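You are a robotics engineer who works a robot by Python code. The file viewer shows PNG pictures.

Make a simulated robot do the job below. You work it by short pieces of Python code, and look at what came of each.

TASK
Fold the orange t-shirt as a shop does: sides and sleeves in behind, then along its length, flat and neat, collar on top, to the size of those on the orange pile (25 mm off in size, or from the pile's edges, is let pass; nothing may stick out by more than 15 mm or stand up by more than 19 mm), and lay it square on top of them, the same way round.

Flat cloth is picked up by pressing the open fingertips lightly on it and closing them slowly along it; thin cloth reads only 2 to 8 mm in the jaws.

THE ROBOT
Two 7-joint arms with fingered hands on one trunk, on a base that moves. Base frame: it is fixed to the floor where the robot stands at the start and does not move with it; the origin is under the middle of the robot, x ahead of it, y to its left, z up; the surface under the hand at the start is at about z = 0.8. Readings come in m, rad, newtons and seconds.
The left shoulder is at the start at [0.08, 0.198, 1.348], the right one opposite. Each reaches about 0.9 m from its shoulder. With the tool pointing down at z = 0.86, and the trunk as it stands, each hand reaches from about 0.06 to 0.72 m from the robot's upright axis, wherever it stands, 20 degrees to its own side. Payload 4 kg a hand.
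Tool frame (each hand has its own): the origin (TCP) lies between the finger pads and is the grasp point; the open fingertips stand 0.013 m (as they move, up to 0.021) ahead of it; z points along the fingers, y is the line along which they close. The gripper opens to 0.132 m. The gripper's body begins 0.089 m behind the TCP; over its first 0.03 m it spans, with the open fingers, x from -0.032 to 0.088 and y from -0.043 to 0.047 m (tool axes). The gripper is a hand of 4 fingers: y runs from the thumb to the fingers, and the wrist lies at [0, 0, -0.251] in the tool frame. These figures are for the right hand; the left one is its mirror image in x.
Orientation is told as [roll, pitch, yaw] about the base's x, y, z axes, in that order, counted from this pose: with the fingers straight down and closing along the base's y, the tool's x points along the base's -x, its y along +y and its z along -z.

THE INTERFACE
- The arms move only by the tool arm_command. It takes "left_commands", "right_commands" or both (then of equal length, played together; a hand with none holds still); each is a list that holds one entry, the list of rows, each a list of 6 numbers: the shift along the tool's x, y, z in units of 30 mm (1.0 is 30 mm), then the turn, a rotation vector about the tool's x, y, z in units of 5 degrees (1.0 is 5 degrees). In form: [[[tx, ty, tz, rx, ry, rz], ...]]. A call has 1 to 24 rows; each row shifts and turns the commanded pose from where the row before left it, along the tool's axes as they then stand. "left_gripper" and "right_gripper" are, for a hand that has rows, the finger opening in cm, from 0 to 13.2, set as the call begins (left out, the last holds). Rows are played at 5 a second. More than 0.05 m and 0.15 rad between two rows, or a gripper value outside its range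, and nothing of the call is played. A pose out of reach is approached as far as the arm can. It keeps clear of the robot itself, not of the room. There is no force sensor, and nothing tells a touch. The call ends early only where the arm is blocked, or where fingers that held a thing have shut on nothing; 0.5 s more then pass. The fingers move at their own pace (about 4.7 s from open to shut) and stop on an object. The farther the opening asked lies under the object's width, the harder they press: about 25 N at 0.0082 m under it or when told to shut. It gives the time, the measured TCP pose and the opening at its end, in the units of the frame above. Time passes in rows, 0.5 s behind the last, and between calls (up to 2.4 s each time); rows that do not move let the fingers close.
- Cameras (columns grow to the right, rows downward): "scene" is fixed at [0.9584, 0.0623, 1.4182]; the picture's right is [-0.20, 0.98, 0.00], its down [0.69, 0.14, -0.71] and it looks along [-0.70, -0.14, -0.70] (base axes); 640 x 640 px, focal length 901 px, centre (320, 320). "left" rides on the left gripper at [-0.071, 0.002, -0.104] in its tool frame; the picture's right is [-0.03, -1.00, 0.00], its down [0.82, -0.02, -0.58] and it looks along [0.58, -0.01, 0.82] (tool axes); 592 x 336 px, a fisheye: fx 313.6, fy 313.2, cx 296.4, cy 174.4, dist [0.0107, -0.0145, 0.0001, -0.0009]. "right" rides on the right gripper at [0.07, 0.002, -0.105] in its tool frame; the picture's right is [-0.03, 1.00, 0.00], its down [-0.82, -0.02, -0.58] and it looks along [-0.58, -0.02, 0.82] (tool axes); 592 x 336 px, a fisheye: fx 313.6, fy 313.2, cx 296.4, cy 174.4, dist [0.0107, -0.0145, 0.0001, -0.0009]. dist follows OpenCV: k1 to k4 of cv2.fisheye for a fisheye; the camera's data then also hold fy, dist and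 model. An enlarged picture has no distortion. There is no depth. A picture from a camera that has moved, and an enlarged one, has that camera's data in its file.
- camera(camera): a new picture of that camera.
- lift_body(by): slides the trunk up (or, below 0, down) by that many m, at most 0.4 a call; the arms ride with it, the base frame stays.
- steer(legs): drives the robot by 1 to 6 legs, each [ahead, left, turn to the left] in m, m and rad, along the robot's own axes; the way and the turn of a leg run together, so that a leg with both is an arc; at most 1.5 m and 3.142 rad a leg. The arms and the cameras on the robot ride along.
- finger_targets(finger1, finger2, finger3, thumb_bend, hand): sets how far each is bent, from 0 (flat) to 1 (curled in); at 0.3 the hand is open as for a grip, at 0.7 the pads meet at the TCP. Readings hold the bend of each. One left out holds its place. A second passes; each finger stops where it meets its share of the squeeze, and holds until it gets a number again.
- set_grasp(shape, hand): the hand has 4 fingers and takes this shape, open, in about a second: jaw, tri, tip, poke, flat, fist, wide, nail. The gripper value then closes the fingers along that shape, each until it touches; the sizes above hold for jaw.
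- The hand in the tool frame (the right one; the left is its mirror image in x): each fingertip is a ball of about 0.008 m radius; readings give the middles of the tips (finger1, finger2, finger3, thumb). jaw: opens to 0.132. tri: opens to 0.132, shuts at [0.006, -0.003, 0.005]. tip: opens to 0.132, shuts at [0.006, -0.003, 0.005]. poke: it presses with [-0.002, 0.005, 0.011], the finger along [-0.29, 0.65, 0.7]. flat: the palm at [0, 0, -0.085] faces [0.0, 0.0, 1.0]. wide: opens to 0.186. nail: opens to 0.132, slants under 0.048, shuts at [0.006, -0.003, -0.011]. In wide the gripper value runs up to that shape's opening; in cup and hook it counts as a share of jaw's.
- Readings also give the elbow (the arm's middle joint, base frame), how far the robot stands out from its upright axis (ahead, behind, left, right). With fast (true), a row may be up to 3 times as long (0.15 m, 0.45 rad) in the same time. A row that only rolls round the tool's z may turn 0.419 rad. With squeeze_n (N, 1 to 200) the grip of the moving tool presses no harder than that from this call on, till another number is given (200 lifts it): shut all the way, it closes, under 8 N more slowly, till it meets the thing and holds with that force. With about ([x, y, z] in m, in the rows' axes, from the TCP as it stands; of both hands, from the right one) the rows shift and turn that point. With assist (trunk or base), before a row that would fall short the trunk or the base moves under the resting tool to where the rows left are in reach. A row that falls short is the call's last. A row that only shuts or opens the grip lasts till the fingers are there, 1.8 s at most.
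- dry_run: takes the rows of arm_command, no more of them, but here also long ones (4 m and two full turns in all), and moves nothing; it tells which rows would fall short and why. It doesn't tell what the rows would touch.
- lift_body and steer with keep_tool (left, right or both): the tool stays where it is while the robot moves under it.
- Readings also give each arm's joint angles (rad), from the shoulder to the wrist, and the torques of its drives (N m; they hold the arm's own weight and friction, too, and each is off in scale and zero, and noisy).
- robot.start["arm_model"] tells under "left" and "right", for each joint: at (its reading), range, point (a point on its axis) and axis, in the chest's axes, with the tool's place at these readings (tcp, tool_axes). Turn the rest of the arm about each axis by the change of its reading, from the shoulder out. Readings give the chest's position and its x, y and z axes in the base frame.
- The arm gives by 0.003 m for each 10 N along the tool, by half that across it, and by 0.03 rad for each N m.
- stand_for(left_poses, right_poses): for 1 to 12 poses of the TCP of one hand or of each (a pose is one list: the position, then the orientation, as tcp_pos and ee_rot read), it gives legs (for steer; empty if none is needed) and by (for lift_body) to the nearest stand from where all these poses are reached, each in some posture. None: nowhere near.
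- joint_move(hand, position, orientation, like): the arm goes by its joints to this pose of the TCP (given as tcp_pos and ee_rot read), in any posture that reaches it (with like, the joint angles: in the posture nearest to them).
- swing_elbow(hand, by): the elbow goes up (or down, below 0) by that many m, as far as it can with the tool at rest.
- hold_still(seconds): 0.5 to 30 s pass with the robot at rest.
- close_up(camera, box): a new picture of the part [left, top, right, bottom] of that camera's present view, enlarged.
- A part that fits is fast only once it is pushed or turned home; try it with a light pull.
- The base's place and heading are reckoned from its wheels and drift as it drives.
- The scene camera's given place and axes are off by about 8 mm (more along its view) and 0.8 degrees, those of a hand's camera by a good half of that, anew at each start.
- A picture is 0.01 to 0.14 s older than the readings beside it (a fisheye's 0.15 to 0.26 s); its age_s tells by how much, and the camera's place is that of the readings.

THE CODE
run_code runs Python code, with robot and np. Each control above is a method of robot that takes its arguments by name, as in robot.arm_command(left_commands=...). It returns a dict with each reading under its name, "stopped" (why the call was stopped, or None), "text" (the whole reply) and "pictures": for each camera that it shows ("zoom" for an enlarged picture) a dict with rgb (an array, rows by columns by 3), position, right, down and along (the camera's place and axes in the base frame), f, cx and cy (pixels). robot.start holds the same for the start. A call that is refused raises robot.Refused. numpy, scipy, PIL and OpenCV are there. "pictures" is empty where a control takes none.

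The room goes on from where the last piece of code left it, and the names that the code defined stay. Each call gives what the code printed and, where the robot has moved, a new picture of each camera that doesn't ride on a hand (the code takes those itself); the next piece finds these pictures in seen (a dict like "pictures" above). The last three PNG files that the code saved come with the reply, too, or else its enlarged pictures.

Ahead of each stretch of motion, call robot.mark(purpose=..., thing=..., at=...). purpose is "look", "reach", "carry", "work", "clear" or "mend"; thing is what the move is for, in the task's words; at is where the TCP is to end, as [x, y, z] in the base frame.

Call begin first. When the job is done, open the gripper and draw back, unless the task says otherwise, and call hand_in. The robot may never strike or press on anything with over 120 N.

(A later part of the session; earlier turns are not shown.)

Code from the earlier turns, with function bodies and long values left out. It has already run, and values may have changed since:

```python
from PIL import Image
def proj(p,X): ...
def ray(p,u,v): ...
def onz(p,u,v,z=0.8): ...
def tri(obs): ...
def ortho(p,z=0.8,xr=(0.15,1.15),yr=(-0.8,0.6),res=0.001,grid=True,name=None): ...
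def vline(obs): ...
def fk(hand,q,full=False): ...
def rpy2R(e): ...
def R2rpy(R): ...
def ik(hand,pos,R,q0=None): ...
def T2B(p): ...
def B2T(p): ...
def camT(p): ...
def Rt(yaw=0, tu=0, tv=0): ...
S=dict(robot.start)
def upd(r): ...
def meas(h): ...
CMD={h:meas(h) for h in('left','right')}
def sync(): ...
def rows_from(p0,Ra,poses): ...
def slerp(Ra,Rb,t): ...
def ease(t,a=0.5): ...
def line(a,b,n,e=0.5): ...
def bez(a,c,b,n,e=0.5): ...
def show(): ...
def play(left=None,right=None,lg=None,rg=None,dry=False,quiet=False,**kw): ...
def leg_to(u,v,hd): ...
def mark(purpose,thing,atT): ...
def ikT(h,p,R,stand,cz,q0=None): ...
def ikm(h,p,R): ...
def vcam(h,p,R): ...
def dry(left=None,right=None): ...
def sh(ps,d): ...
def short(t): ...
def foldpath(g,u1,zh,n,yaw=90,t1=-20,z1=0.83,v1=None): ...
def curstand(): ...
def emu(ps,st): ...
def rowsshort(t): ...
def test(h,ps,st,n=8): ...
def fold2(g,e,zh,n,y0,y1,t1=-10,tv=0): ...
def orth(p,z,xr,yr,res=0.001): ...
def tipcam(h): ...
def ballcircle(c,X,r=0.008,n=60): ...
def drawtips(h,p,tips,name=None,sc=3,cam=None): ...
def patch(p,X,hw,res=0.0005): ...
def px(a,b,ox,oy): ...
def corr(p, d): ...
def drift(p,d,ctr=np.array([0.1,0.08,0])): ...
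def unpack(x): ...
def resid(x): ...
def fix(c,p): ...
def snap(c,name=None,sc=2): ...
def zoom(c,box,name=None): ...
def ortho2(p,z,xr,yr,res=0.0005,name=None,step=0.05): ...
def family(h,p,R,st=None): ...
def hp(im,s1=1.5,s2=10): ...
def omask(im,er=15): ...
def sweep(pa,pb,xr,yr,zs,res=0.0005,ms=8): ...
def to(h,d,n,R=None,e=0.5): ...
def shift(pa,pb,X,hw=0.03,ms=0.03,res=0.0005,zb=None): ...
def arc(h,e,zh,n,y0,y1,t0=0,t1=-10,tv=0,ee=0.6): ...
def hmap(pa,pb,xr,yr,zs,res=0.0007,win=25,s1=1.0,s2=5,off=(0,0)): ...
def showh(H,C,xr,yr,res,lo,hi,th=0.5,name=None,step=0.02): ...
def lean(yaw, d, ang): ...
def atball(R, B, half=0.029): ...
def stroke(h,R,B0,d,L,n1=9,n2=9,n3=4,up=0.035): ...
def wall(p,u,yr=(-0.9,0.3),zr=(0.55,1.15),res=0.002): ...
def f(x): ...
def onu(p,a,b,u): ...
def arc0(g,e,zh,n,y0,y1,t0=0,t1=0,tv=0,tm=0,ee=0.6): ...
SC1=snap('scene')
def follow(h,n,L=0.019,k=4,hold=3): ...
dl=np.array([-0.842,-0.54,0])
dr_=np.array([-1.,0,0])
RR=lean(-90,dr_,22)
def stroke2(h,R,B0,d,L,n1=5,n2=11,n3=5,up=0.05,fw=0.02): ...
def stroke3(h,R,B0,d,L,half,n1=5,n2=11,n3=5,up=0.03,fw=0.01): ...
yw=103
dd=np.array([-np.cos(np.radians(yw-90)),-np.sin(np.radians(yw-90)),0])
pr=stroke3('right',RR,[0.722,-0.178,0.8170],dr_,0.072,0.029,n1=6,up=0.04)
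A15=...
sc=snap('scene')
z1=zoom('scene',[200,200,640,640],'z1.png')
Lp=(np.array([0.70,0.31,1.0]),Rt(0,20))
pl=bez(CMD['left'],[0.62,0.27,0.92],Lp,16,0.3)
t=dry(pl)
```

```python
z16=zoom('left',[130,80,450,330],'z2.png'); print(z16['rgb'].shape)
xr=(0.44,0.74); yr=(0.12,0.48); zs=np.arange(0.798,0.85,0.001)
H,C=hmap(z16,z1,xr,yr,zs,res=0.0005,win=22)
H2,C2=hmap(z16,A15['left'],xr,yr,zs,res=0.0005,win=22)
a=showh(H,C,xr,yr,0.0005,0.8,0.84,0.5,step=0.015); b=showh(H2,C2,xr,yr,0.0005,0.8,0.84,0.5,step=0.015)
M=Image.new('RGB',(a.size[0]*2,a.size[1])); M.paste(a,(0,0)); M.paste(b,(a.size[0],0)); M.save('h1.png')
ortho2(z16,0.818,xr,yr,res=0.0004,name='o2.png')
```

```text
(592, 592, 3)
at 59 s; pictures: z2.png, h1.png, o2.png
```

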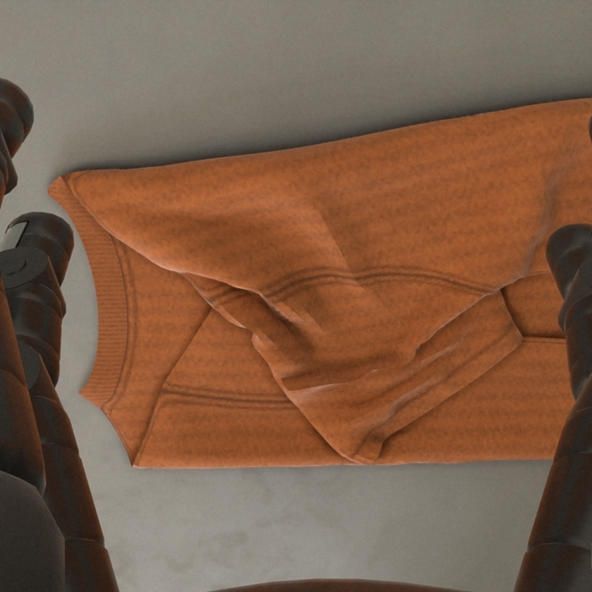

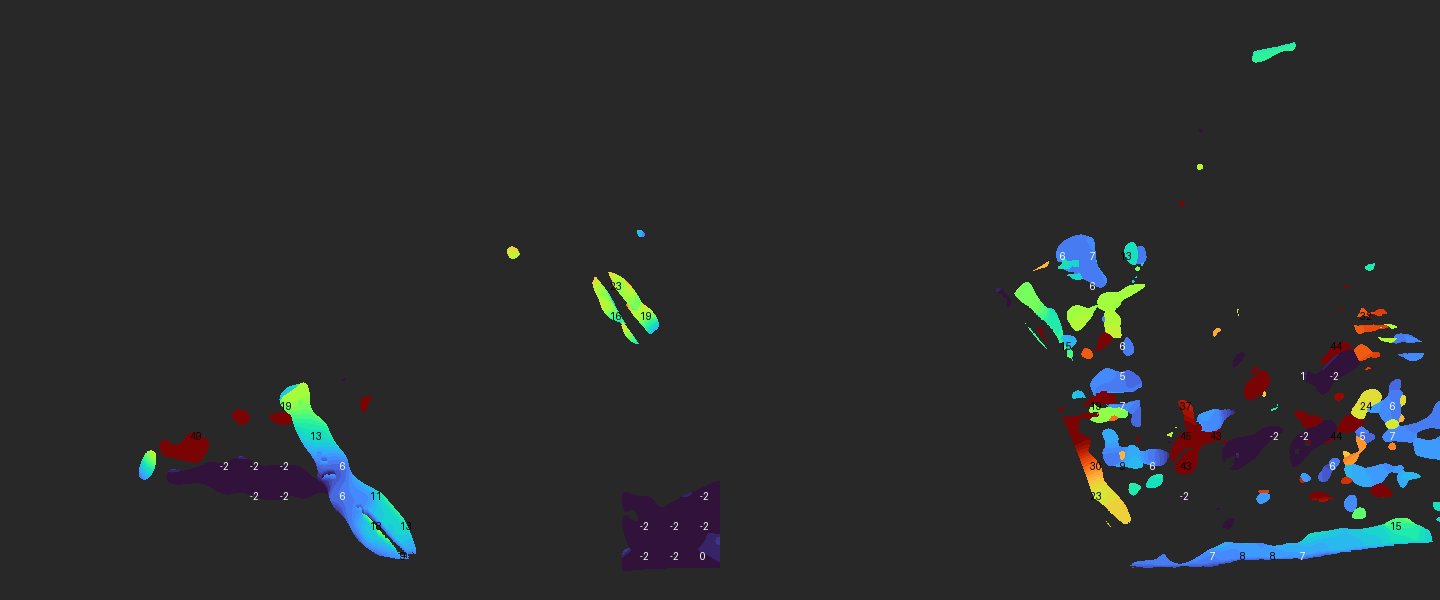

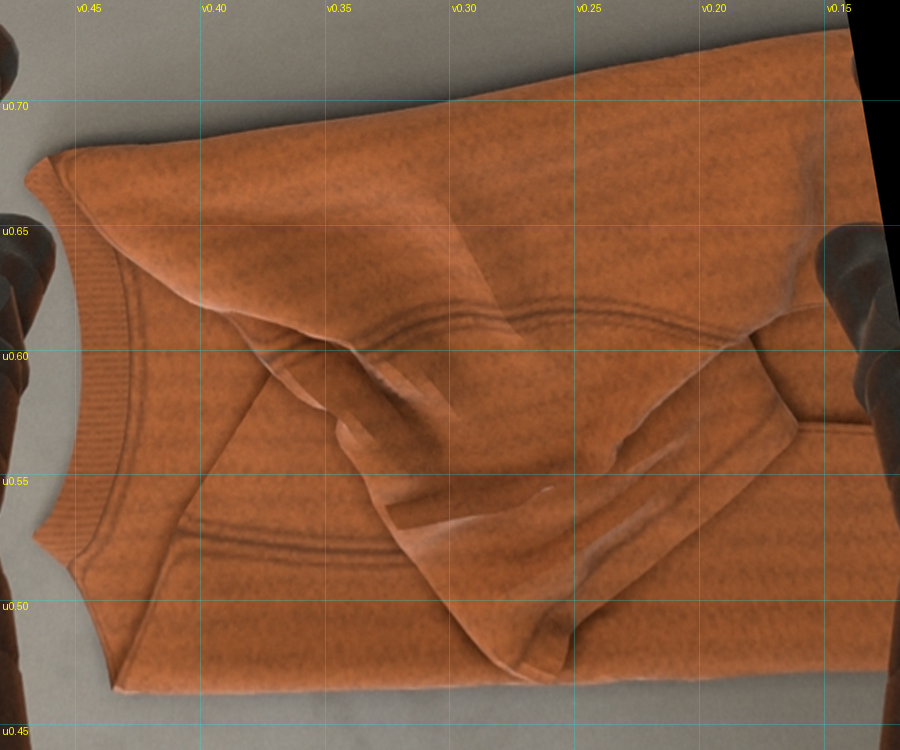

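```python
gt=np.array([0.469,0.274,0.824])
pl=bez(CMD['left'],[0.50,0.28,0.93],(gt+[0,0,0.032],Rt(0)),14,0.6)
def relay(g,n1=10,n2=12):
    # pinch point path (far pair of tips), then the TCP behind it
    from scipy.interpolate import CubicSpline
    K=np.array([[g[0]+0.018,g[1],g[2]],[0.515,0.283,0.915],[0.59,0.297,0.99],[0.68,0.308,1.025],[0.757,0.312,1.008]]); cs=CubicSpline(np.linspace(0,1,5),K)
    o=[]
    for i in range(1,n1+1):
        s=ease(i/n1,0.5); R=Rt(0,22*min(1,s*1.6)); o.append((cs(s)+R@np.array([0.018,0,0]),R))
    return o
print(dry(pl+[(gt,Rt(0))]+relay(gt,8)))
```

```text
every row is in reach
at 59 s; pictures: scene
```

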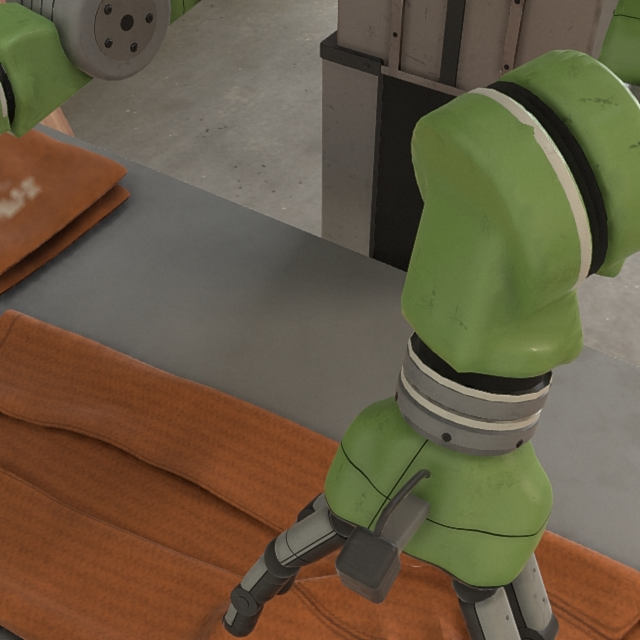

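```python
mark('mend','orange t-shirt, far sleeve',gt)
play(pl,lg=5.6)
A17={c:snap(c,c+'.png') for c in('left',)}; print(S['left_fingertips'])
z17=zoom('left',[196,20,396,220],'z2.png')
xr=(0.44,0.56); yr=(0.2,0.35)
ims=[ortho2(p,z,xr,yr,res=0.0003,step=0.02) for z in(0.812,0.822) for p in (z16,A17['left'],A15['left'])]
w,h=ims[0].size; M=Image.new('RGB',(3*w,2*h))
for i,im in enumerate(ims): M.paste(im,((i%3)*w,(i//3)*h))
M.save('o2.png')
```

```text
left T [0.4685 0.2739 0.8547] err [-0.4701 -0.0688 -1.3   ] rot err [ 0.    0.11 -0.08] gap 0.0556 q [-0.086, -1.159, 0.871, 2.129, 2.278, 2.334, -2.344] tq [0.14, -2.39, 6.03, 5.96, 0.06, 0.01, -0.02]
right T [ 0.6143 -0.1789  0.8728] err [-0.729  -0.9024  0.3005] rot err [-0.11  0.   -0.09] gap 0.0428 q [0.176, -0.56, 1.672, 0.553, 1.838, 2.786, 1.712] tq [0.03, 8.93, 13.22, 5.38, -0.02, 0.11, -0.28]
t 62.2 base T [0.2507 0.0911] -0.37 chest z 1.2977
[[-0.018, 0.0363, 0.0061], [0.0189, 0.0358, 0.0051], [0.0177, -0.0369, 0.005], [-0.0177, -0.0356, 0.0048]]
at 62 s; pictures: scene, left.png, z2.png, o2.png
```

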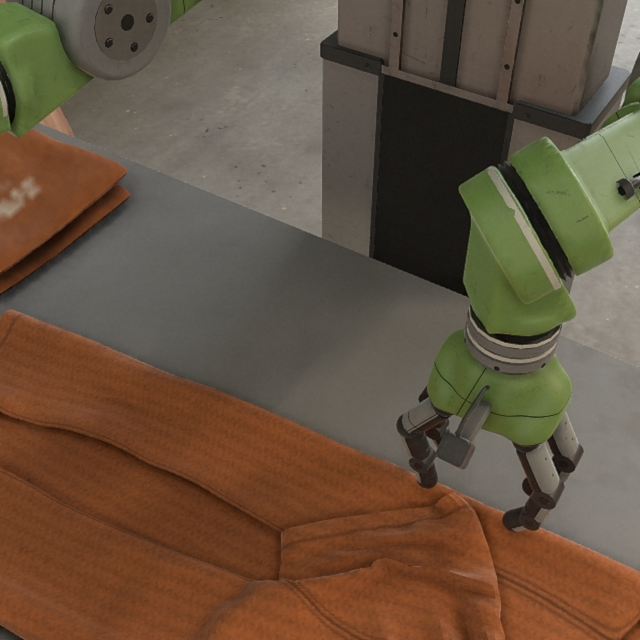

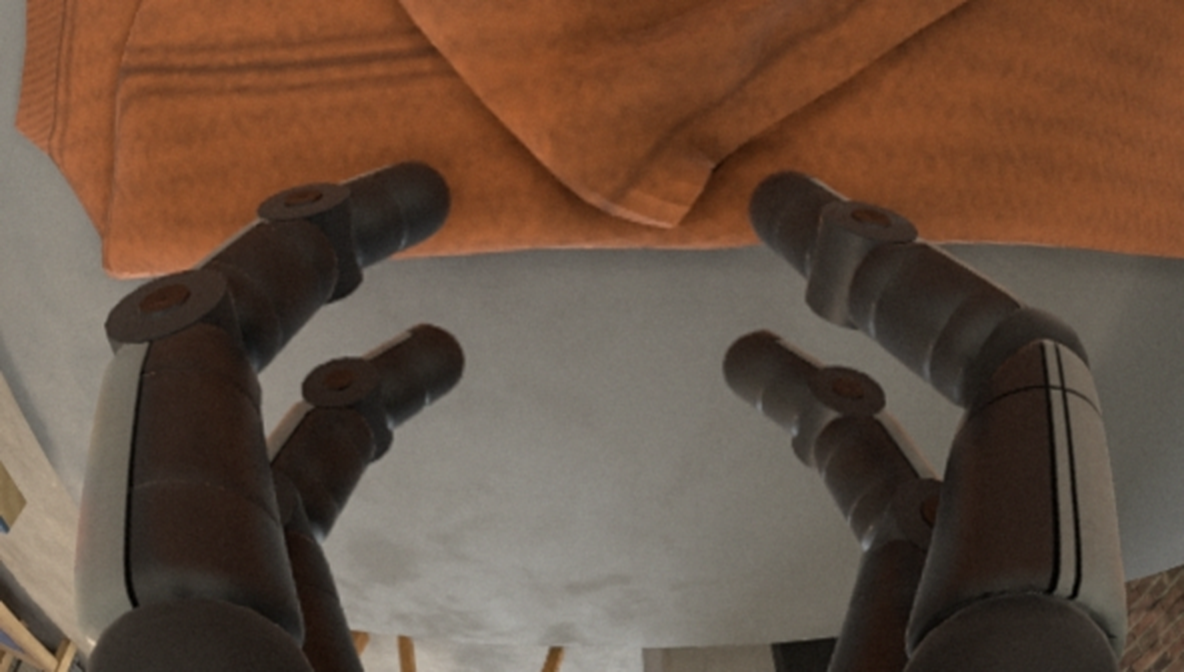

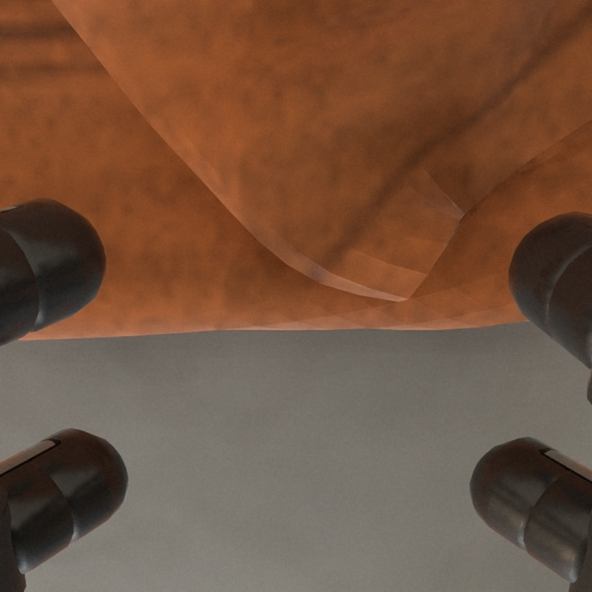

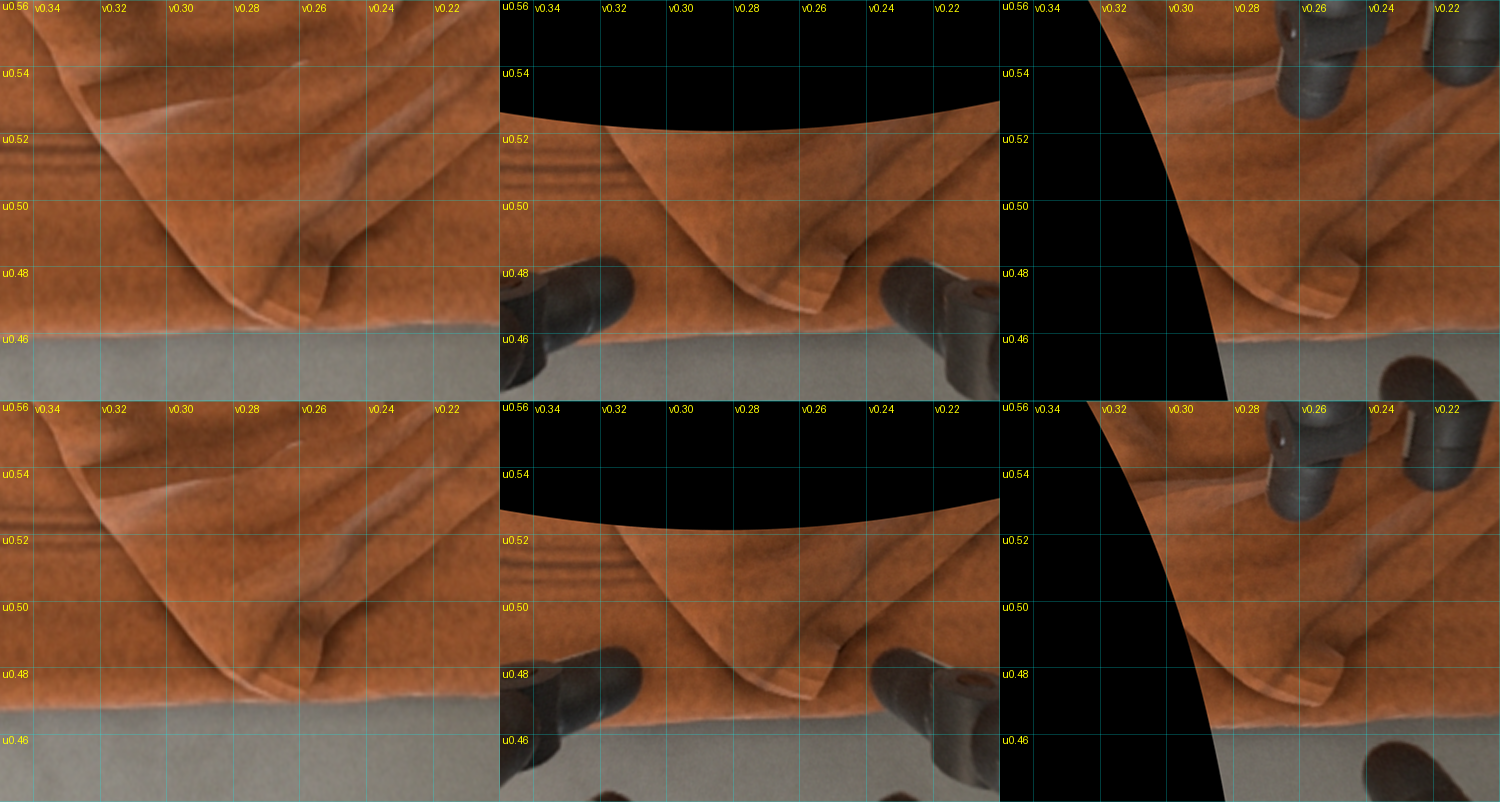

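```python
gt=np.array([0.471,0.269,0.8255])
play(bez(CMD['left'],gt+[0,0,0.02],(gt,Rt(0)),5,0.7),quiet=True)
play([CMD['left']]*9,lg=0); print(S['left_fingertips'])
A18={c:snap(c,c+'.png') for c in('left',)}
z1=zoom('scene',[380,400,620,640],'z1.png')
```

```text
left T [0.4709 0.2687 0.8245] err [-0.1265 -0.2801 -1.    ] rot err [ 0.11 -0.   -0.08] gap 0.0 q [-0.122, -1.004, 0.654, 2.173, 2.297, 2.304, -2.288] tq [-0.01, -2.19, 5.42, 5.95, -0.02, 0.07, 0.03]
right T [ 0.6143 -0.1789  0.8728] err [-0.729  -0.9024  0.3005] rot err [-0.11  0.   -0.09] gap 0.0428 q [0.176, -0.56, 1.677, 0.555, 1.813, 2.813, 1.688] tq [0.25, 8.97, 13.13, 5.28, -0.02, 0.07, -0.26]
t 68.0 base T [0.2507 0.0911] -0.37 chest z 1.2945
[[-0.0178, 0.0054, 0.0062], [0.0178, 0.0047, 0.0048], [0.0176, -0.0044, 0.0063], [-0.0192, -0.0077, 0.006]]
at 69 s; pictures: scene, left.png, z1.png
```

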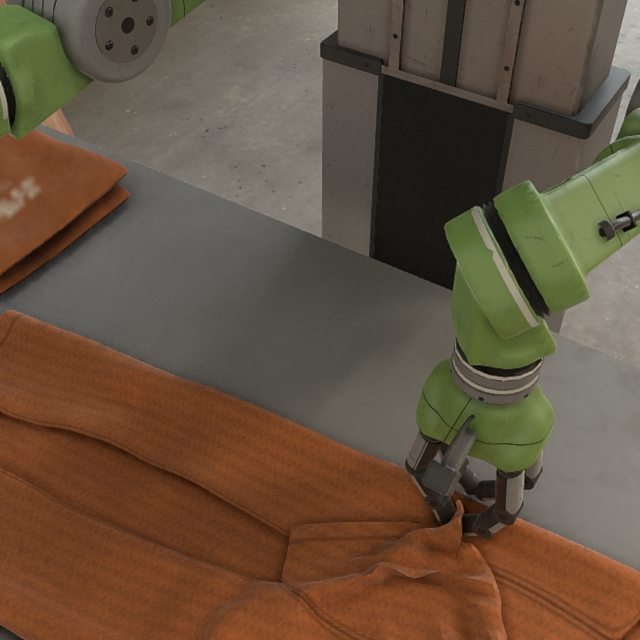

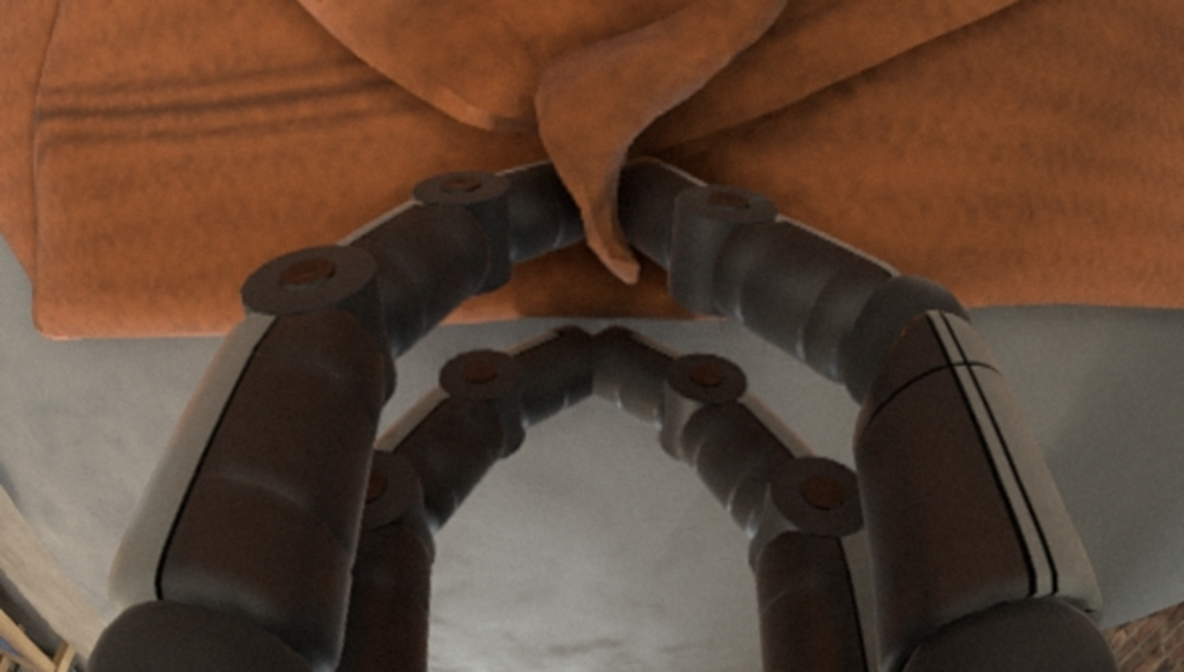

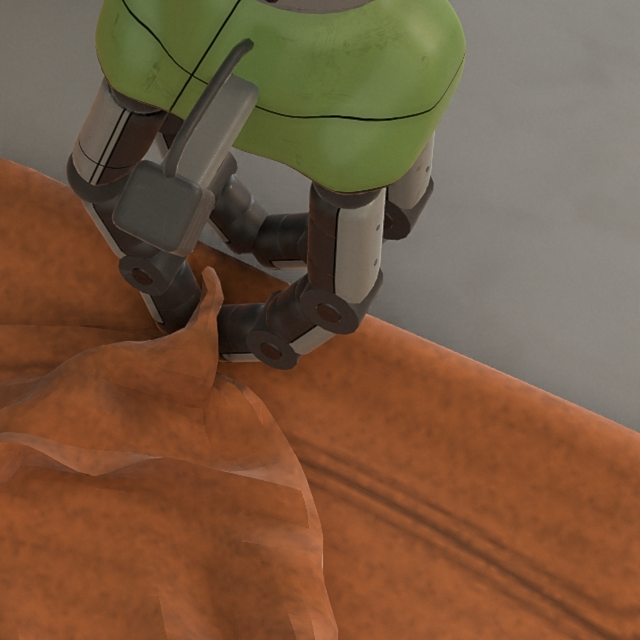

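```python
pl=relay(gt,18)
t=dry(pl); print(t)
if 'every row' in t:
    mark('mend','orange t-shirt, far sleeve',pl[-1][0])
    play(pl); print(S['left_fingertips'])
    A19={c:snap(c,c+'.png') for c in('left',)}
    ortho2(A19['left'],0.806,(0.38,0.85),(-0.05,0.58),res=0.0006,name='o2.png')
```

```text
every row is in reach
left T [0.7409 0.312  1.0003] err [ 0.617   0.0332 -0.9571] rot err [-0.  -0.  -0.2] gap 0.0 q [0.089, -0.473, 1.236, 1.557, 2.182, 2.512, -2.632] tq [0.52, 5.98, 11.77, 5.65, 0.08, -0.23, 0.06]
right T [ 0.6149 -0.1788  0.8726] err [-0.1314 -0.789   0.1005] rot err [-0.11  0.   -0.09] gap 0.0428 q [0.176, -0.56, 1.658, 0.571, 1.827, 2.798, 1.702] tq [0.1, 8.26, 13.41, 5.19, -0.05, 0.12, -0.27]
t 72.6 base T [0.2507 0.0911] -0.37 chest z 1.2991
[[-0.0178, 0.0054, 0.0062], [0.0178, 0.0047, 0.0048], [0.0176, -0.0044, 0.0063], [-0.0192, -0.0077, 0.006]]
at 73 s; pictures: scene, left.png, o2.png
```

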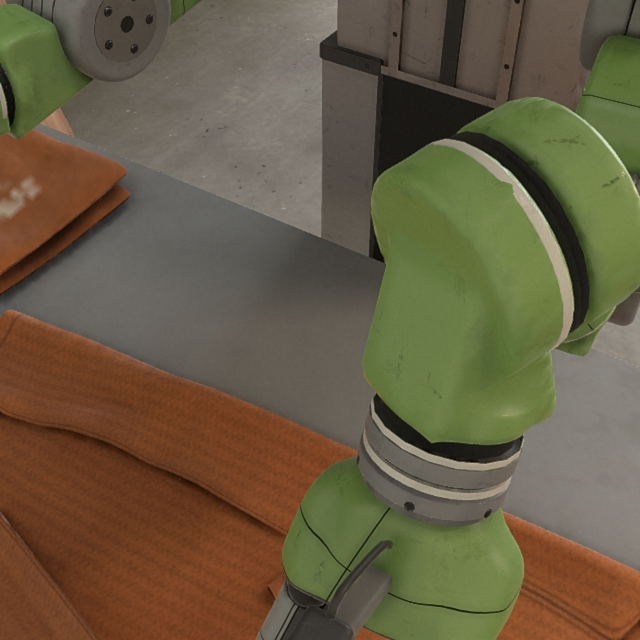

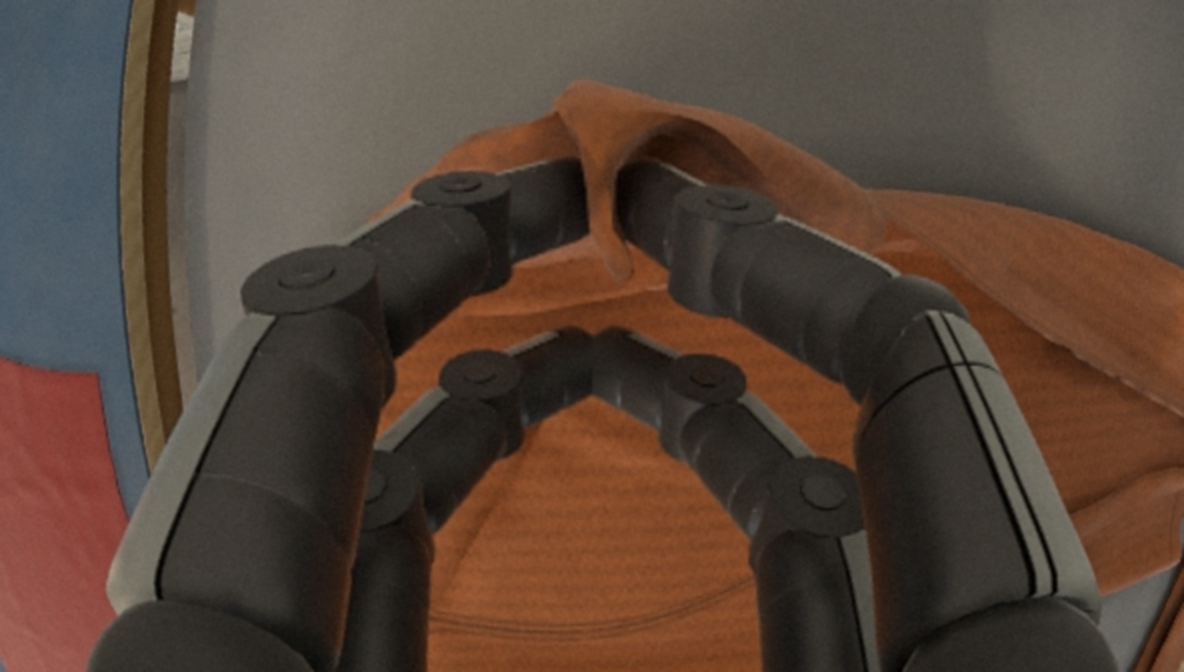

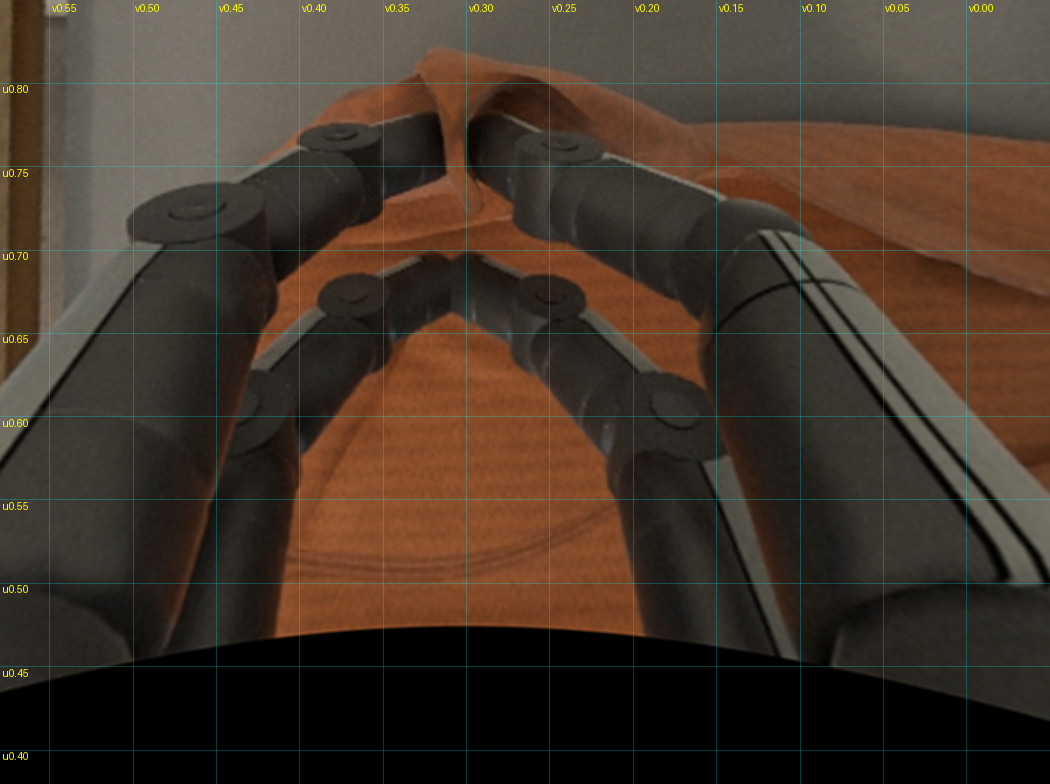

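```python
from scipy.interpolate import CubicSpline
K=np.array([[0.757,0.312,1.008],[0.695,0.314,1.003],[0.628,0.315,0.966],[0.568,0.315,0.906],[0.527,0.314,0.838]]); cs=CubicSpline(np.linspace(0,1,5),K)
pl=[]
for i in range(1,19):
    s=ease(i/18,0.6); R=Rt(0,22-12*s*s); pl.append((cs(s)+R@np.array([0.018,0,0]),R))
t=dry(pl); print(t)
if 'every row' in t:
    mark('work','orange t-shirt, lay the far sleeve in',pl[-1][0])
    play(pl)
    A20={c:snap(c,c+'.png') for c in('left',)}; sc=snap('scene')
    ortho2(sc,0.812,(0.35,0.75),(-0.3,0.5),res=0.0007,name='o.png')
```

```text
left hand would fall short: row 8, 14, 15, 16, 17, 18 (row 8: the arm would meet the robot's body; short by 0.02 m and 0.017 rad; no clear posture reaches the last pose from here; it does with the base 0.071 m ahead and 0.071 to the left; it does with the tool turned by [0.227, 0.105, 0.035] rad about the base axes; with assist
at 73 s; pictures: scene
```

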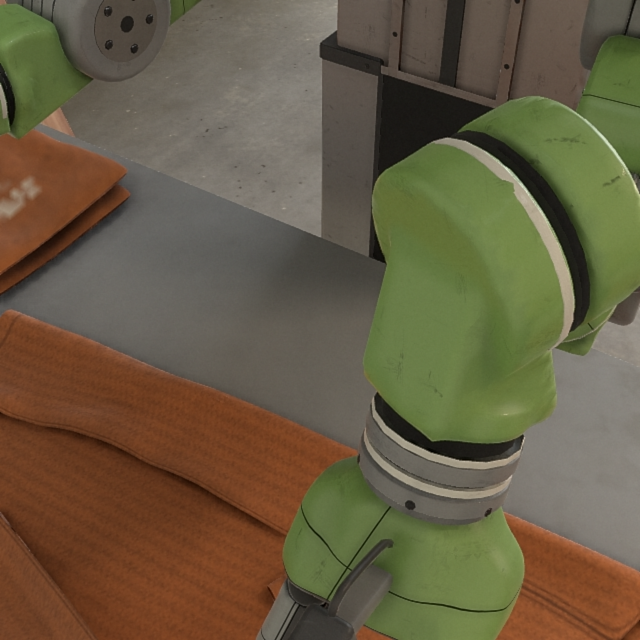

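```python
pl=[]
for i in range(1,19):
    s=ease(i/18,0.6); R=Rt(0,22-15*s*s,9*min(1,s*3.5)); pl.append((cs(s)+R@np.array([0.018,0,0]),R))
t=dry(pl); print(t)
if 'every row' in t:
    mark('work','orange t-shirt, lay the far sleeve in',pl[-1][0])
    play(pl)
    A20={c:snap(c,c+'.png') for c in('left',)}; sc=snap('scene')
    ortho2(sc,0.812,(0.35,0.75),(-0.3,0.5),res=0.0007,name='o.png')
```

```text
every row is in reach
left T [0.5089 0.3149 0.835 ] err [-0.2624  0.5366 -0.8334] rot err [-0.07  0.1  -0.08] gap 0.0 q [-0.063, -1.054, 0.768, 2.1, 2.258, 2.101, -2.262] tq [0.06, -2.33, 6.19, 6.13, -0.14, -0.05, 0.02]
right T [ 0.6143 -0.1789  0.8728] err [-0.6352 -0.8678  0.3005] rot err [-0.11  0.   -0.09] gap 0.0428 q [0.176, -0.555, 1.649, 0.583, 1.798, 2.829, 1.672] tq [0.01, 8.96, 12.96, 5.32, -0.02, 0.08, -0.29]
t 77.3 base T [0.2507 0.0911] -0.37 chest z 1.2974
at 78 s; pictures: scene, left.png, o.png
```

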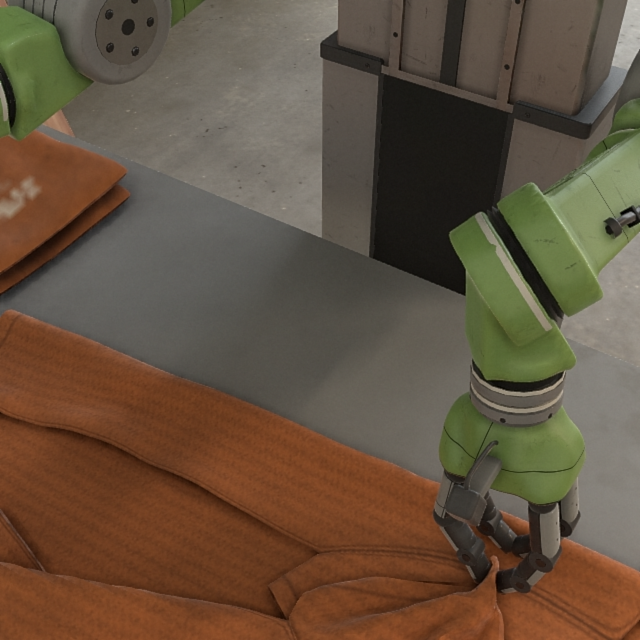

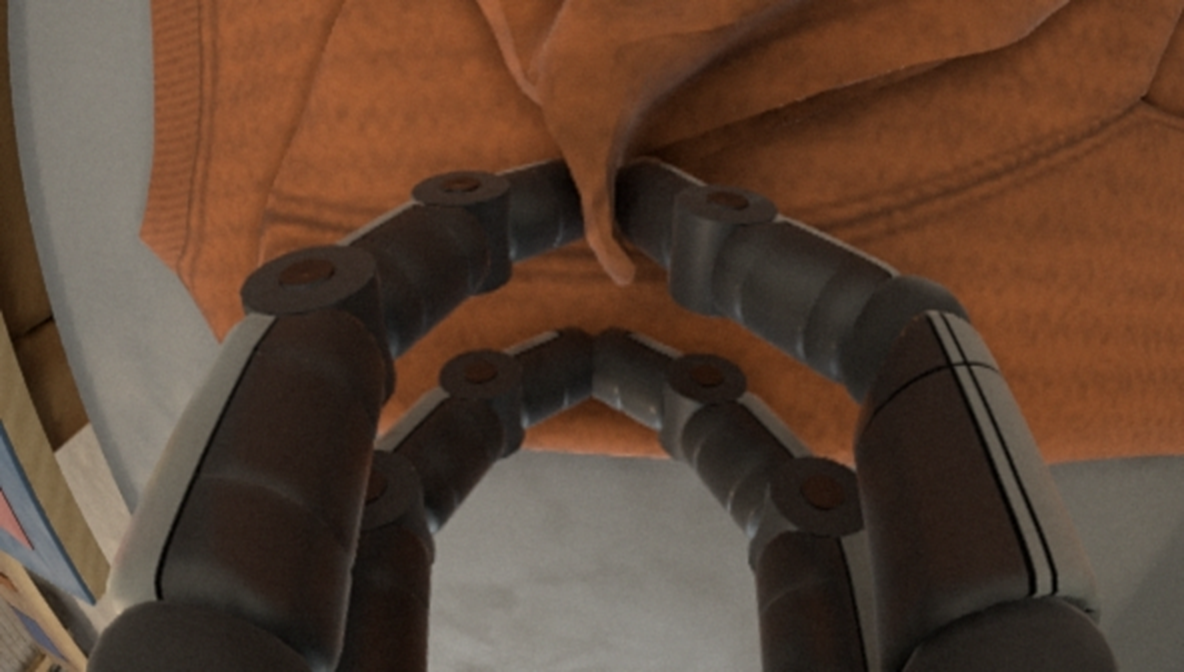

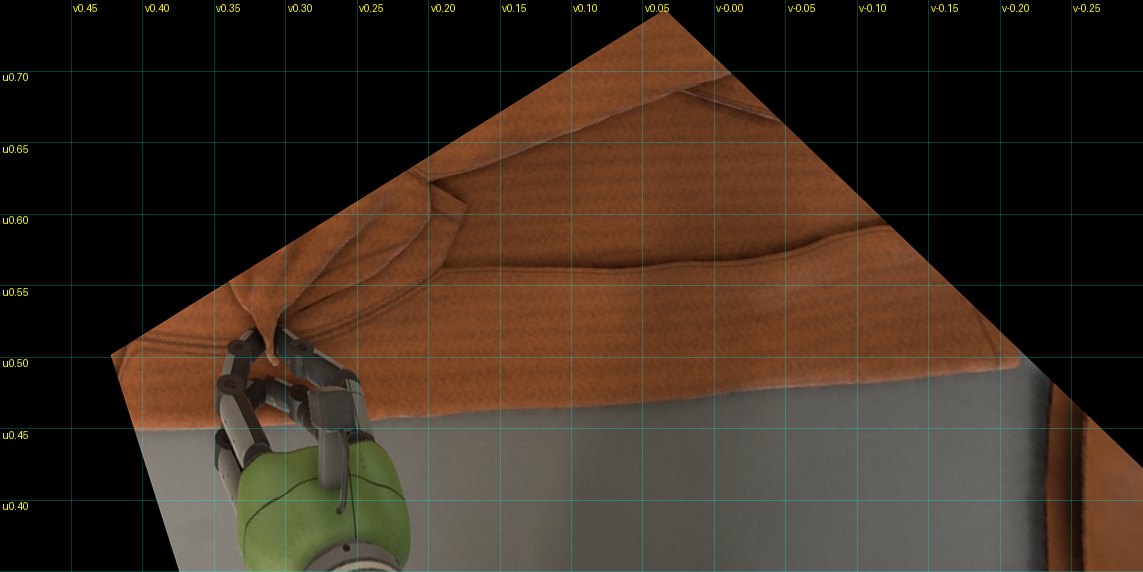

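```python
Rp=(np.array([0.62,-0.03,0.955]),Rt(55,5))
pr=line(CMD['right'],Rp,22,0.2)
t=dry(right=pr); print(t)
if 'every row' in t:
    mark('look','orange t-shirt, far fold',Rp[0])
    play(right=pr,rg=13.2)
    A21={c:snap(c,c+'.png') for c in('right',)}
    ortho2(A21['right'],0.81,(0.42,0.85),(-0.2,0.55),res=0.0006,name='o2.png')
```

```text
right hand would fall short: row 4 (row 4: joint 3, 6 at its end (1 is at the shoulder); short by 0.005 m and 0.052 rad; another posture of the arm reaches the last pose; with assist the robot looks for a place from which the rows are in reach)
at 78 s; pictures: scene
```

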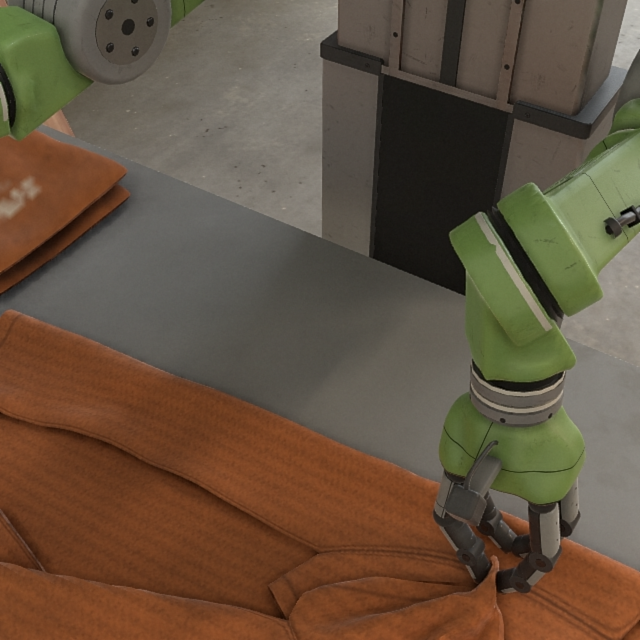

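```python
def yawpath(h,p1,y0,y1,n,t0=(0,0),t1=(0,0),c=None,e=0.3,fast=2.0):
    p0=CMD[h][0]; c=(p0+p1)/2 if c is None else np.asarray(c); o=[]
    for i in range(1,n+1):
        s=ease(i/n,e); k=min(1,s*fast)
        o.append(((1-s)**2*p0+2*s*(1-s)*c+s*s*np.asarray(p1),Rt(y0+(y1-y0)*s,t0[0]+(t1[0]-t0[0])*k,t0[1]+(t1[1]-t0[1])*k)))
    return o
pr=yawpath('right',Rp[0],-90,55,23,(-22,0),(5,0),c=[0.65,-0.12,0.90],e=0.1)
t=dry(right=pr); print(t)
if 'every row' in t:
    mark('look','orange t-shirt, far fold',Rp[0])
    play(right=pr,rg=13.2)
    A21={c:snap(c,c+'.png') for c in('right',)}
    ortho2(A21['right'],0.81,(0.42,0.85),(-0.2,0.55),res=0.0006,name='o2.png')
```

```text
every row is in reach
left T [0.5085 0.3148 0.8352] err [-0.6724  0.4924 -0.6334] rot err [-0.07  0.1  -0.08] gap 0.0 q [-0.063, -1.066, 0.789, 2.098, 2.253, 2.114, -2.269] tq [0.44, -2.2, 6.22, 6.1, -0.22, -0.13, 0.0]
right T [ 0.6189 -0.0305  0.9557] err [-1.1117 -0.4733  0.7   ] rot err [-0.03  0.27  0.  ] gap 0.1316 q [-0.29, -0.995, 1.679, 1.375, 2.039, 2.616, -0.194] tq [0.01, 4.55, 11.75, 5.24, 0.07, -0.14, -0.24]
t 83.5 base T [0.2507 0.0911] -0.37 chest z 1.2936
at 84 s; pictures: scene, right.png, o2.png
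```

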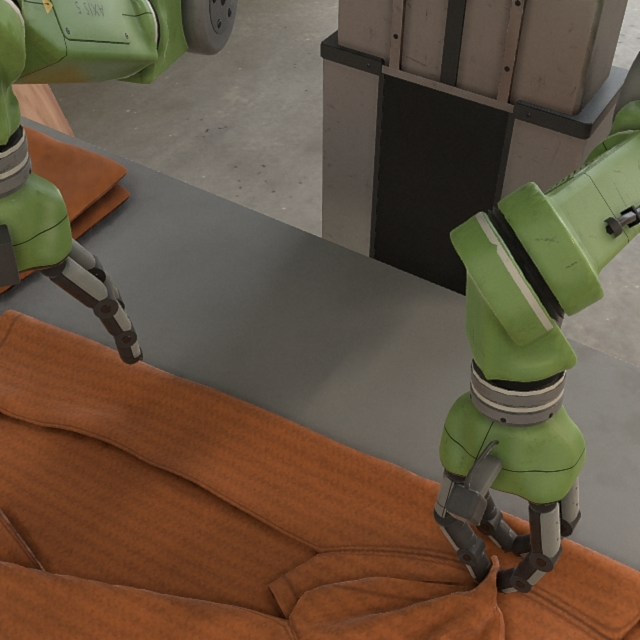

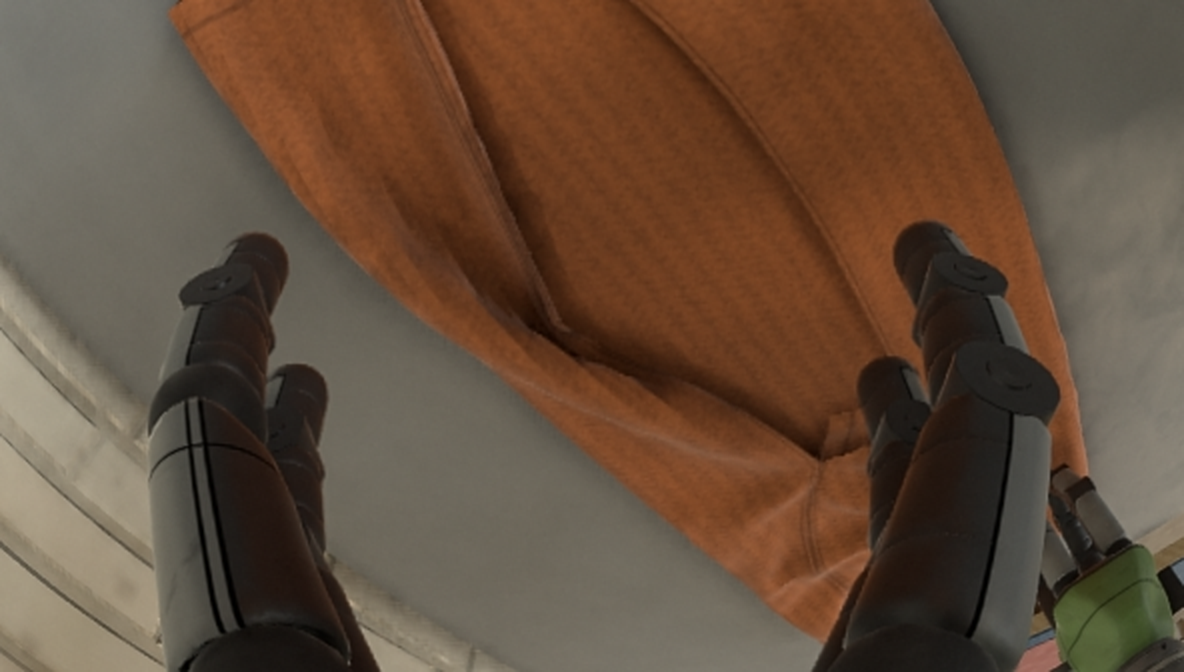

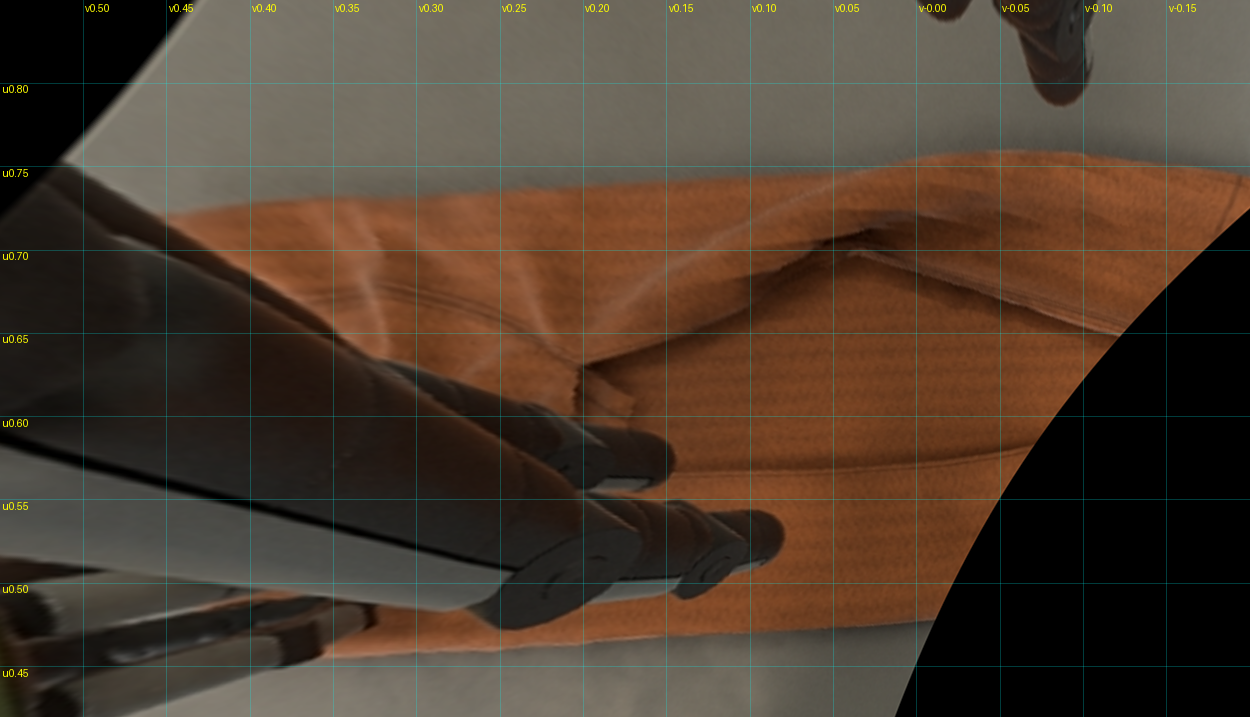

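```python
pr=yawpath('right',[0.632,-0.205,0.875],55,45,12,(5,0),(0,0),c=[0.63,-0.17,0.95],e=0.6)
t=dry(right=pr); print(t)
if 'every row' in t:
    mark('mend','orange t-shirt, far flap at the hem',pr[-1][0])
    play(right=pr,rg=6.0)
    A22={c:snap(c,c+'.png') for c in('right',)}
    ortho2(A22['right'],0.808,(0.52,0.80),(-0.26,0.15),res=0.0004,name='o2.png',step=0.02)
```

```text
right hand would fall short: row 7, 8, 9, 10, 11, 12 (row 7: the arm would meet the robot's body; short by 0.021 m and 0.017 rad; another posture of the arm reaches the last pose; with assist the robot looks for a place from which the rows are in reach)
at 84 s; pictures: scene
```

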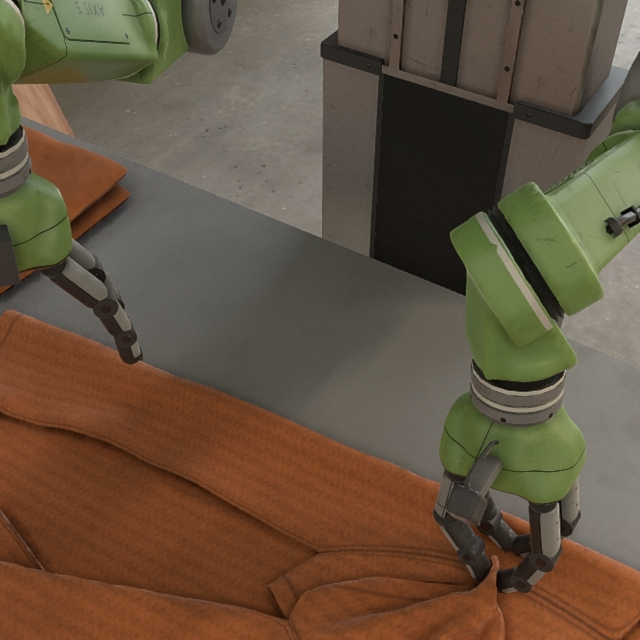

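```python
for c in ([0.68,-0.10,0.88],[0.72,-0.12,0.88],[0.76,-0.14,0.88],[0.70,-0.05,0.86]):
  for tv in (0,-8):
    pr=yawpath('right',[0.632,-0.20,0.87],55,45,14,(5,0),(0,tv),c=c,e=0.6)
    ex=line(pr[-1],(np.array([0.635,-0.195,0.818]),Rt(45,0,tv/2)),3)+[(np.array([0.632,-0.225,0.85]),Rt(45,0,tv))]
    print(c,tv,rowsshort(dry(right=pr+ex)))
family('right',[0.635,-0.20,0.818],Rt(45))
```

```text
[0.68, -0.1, 0.88] 0 ok
[0.68, -0.1, 0.88] -8 ok
[0.72, -0.12, 0.88] 0 ok
[0.72, -0.12, 0.88] -8 ok
[0.76, -0.14, 0.88] 0 ok
[0.76, -0.14, 0.88] -8 ok
[0.7, -0.05, 0.86] 0 ok
[0.7, -0.05, 0.86] -8 ok
   [ 0.29 -0.8   1.48  1.01  2.43  2.08 -0.22] J3 [-0.037 -0.163 -0.117] elbow [ 0.092 -0.201 -0.225]
   [ 0.29 -0.7   1.28  1.19  2.36  2.21 -0.29] J3 [-0.025 -0.166 -0.128] elbow [ 0.093 -0.201 -0.249]
   [ 0.29 -0.6   1.09  1.34  2.29  2.32 -0.36] J3 [-0.012 -0.17  -0.138] elbow [ 0.095 -0.202 -0.269]
   [ 0.29 -0.5   0.91  1.48  2.21  2.43 -0.44] J3 [ 0.002 -0.174 -0.147] elbow [ 0.098 -0.203 -0.287]
   [ 0.29 -0.4   0.73  1.61  2.13  2.53 -0.52] J3 [ 0.016 -0.179 -0.154] elbow [ 0.101 -0.204 -0.302]
   [ 0.29 -0.3   0.55  1.74  2.06  2.63 -0.6 ] J3 [ 0.031 -0.183 -0.16 ] elbow [ 0.105 -0.205 -0.314]
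   [ 0.29 -0.2   0.37  1.85  1.98  2.72 -0.67] J3 [ 0.047 -0.188 -0.164] elbow [ 0.108 -0.206 -0.324]
   [ 0.29 -0.1   0.18  1.96  1.9   2.8  -0.75] J3 [ 0.063 -0.192 -0.167] elbow [ 0.11  -0.207 -0.331]
   [ 0.29 -0.   -0.01  2.07  1.85  2.86 -0.8 ] J3 [ 0.079 -0.197 -0.168] elbow [ 0.112 -0.207 -0.336]
   [ 0.29  0.2  -0.41  2.27  1.85  2.86 -0.8 ] J3 [ 0.111 -0.207 -0.164] elbow [ 0.112 -0.207 -0.336]
at 84 s; pictures: scene
```

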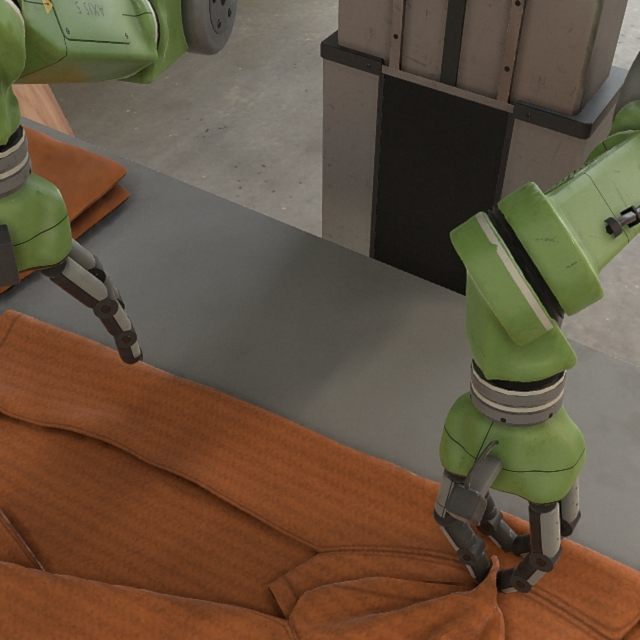

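```python
pr=yawpath('right',[0.632,-0.195,0.865],55,45,15,(5,0),(0,-3),c=[0.71,-0.09,0.875],e=0.6)
t=dry(right=pr); print(t)
if 'every row' in t:
    mark('mend','orange t-shirt, far flap at the hem',pr[-1][0])
    play(right=pr,rg=6.0)
    A22={c:snap(c,c+'.png') for c in('right',)}
    ortho2(A22['right'],0.808,(0.52,0.80),(-0.26,0.15),res=0.0004,name='o2.png',step=0.02)
```

```text
every row is in reach
STOPPED stopped in row 13 (right hand): the arm was blocked (arm near the robot's body); the commanded pose is now the measured one
left T [0.5089 0.3149 0.835 ] err [-0.2624  0.5366 -0.8334] rot err [-0.07  0.1  -0.08] gap 0.0 q [-0.063, -1.112, 0.852, 2.072, 2.26, 2.1, -2.26] tq [0.28, -2.13, 6.06, 5.64, -0.25, -0.06, -0.06]
right T [ 0.6549 -0.1583  0.8709] err [22.9393 36.7137  5.9   ] rot err [0.28 0.29 1.92] gap 0.0596 q [0.11, -0.677, 1.356, 1.243, 2.124, 2.478, -0.349] tq [-0.05, 6.3, 12.38, 5.74, -0.07, -0.01, -0.26]
t 86.5 base T [0.2507 0.0911] -0.37 chest z 1.2897
at 86 s; pictures: scene, right.png, o2.png
```

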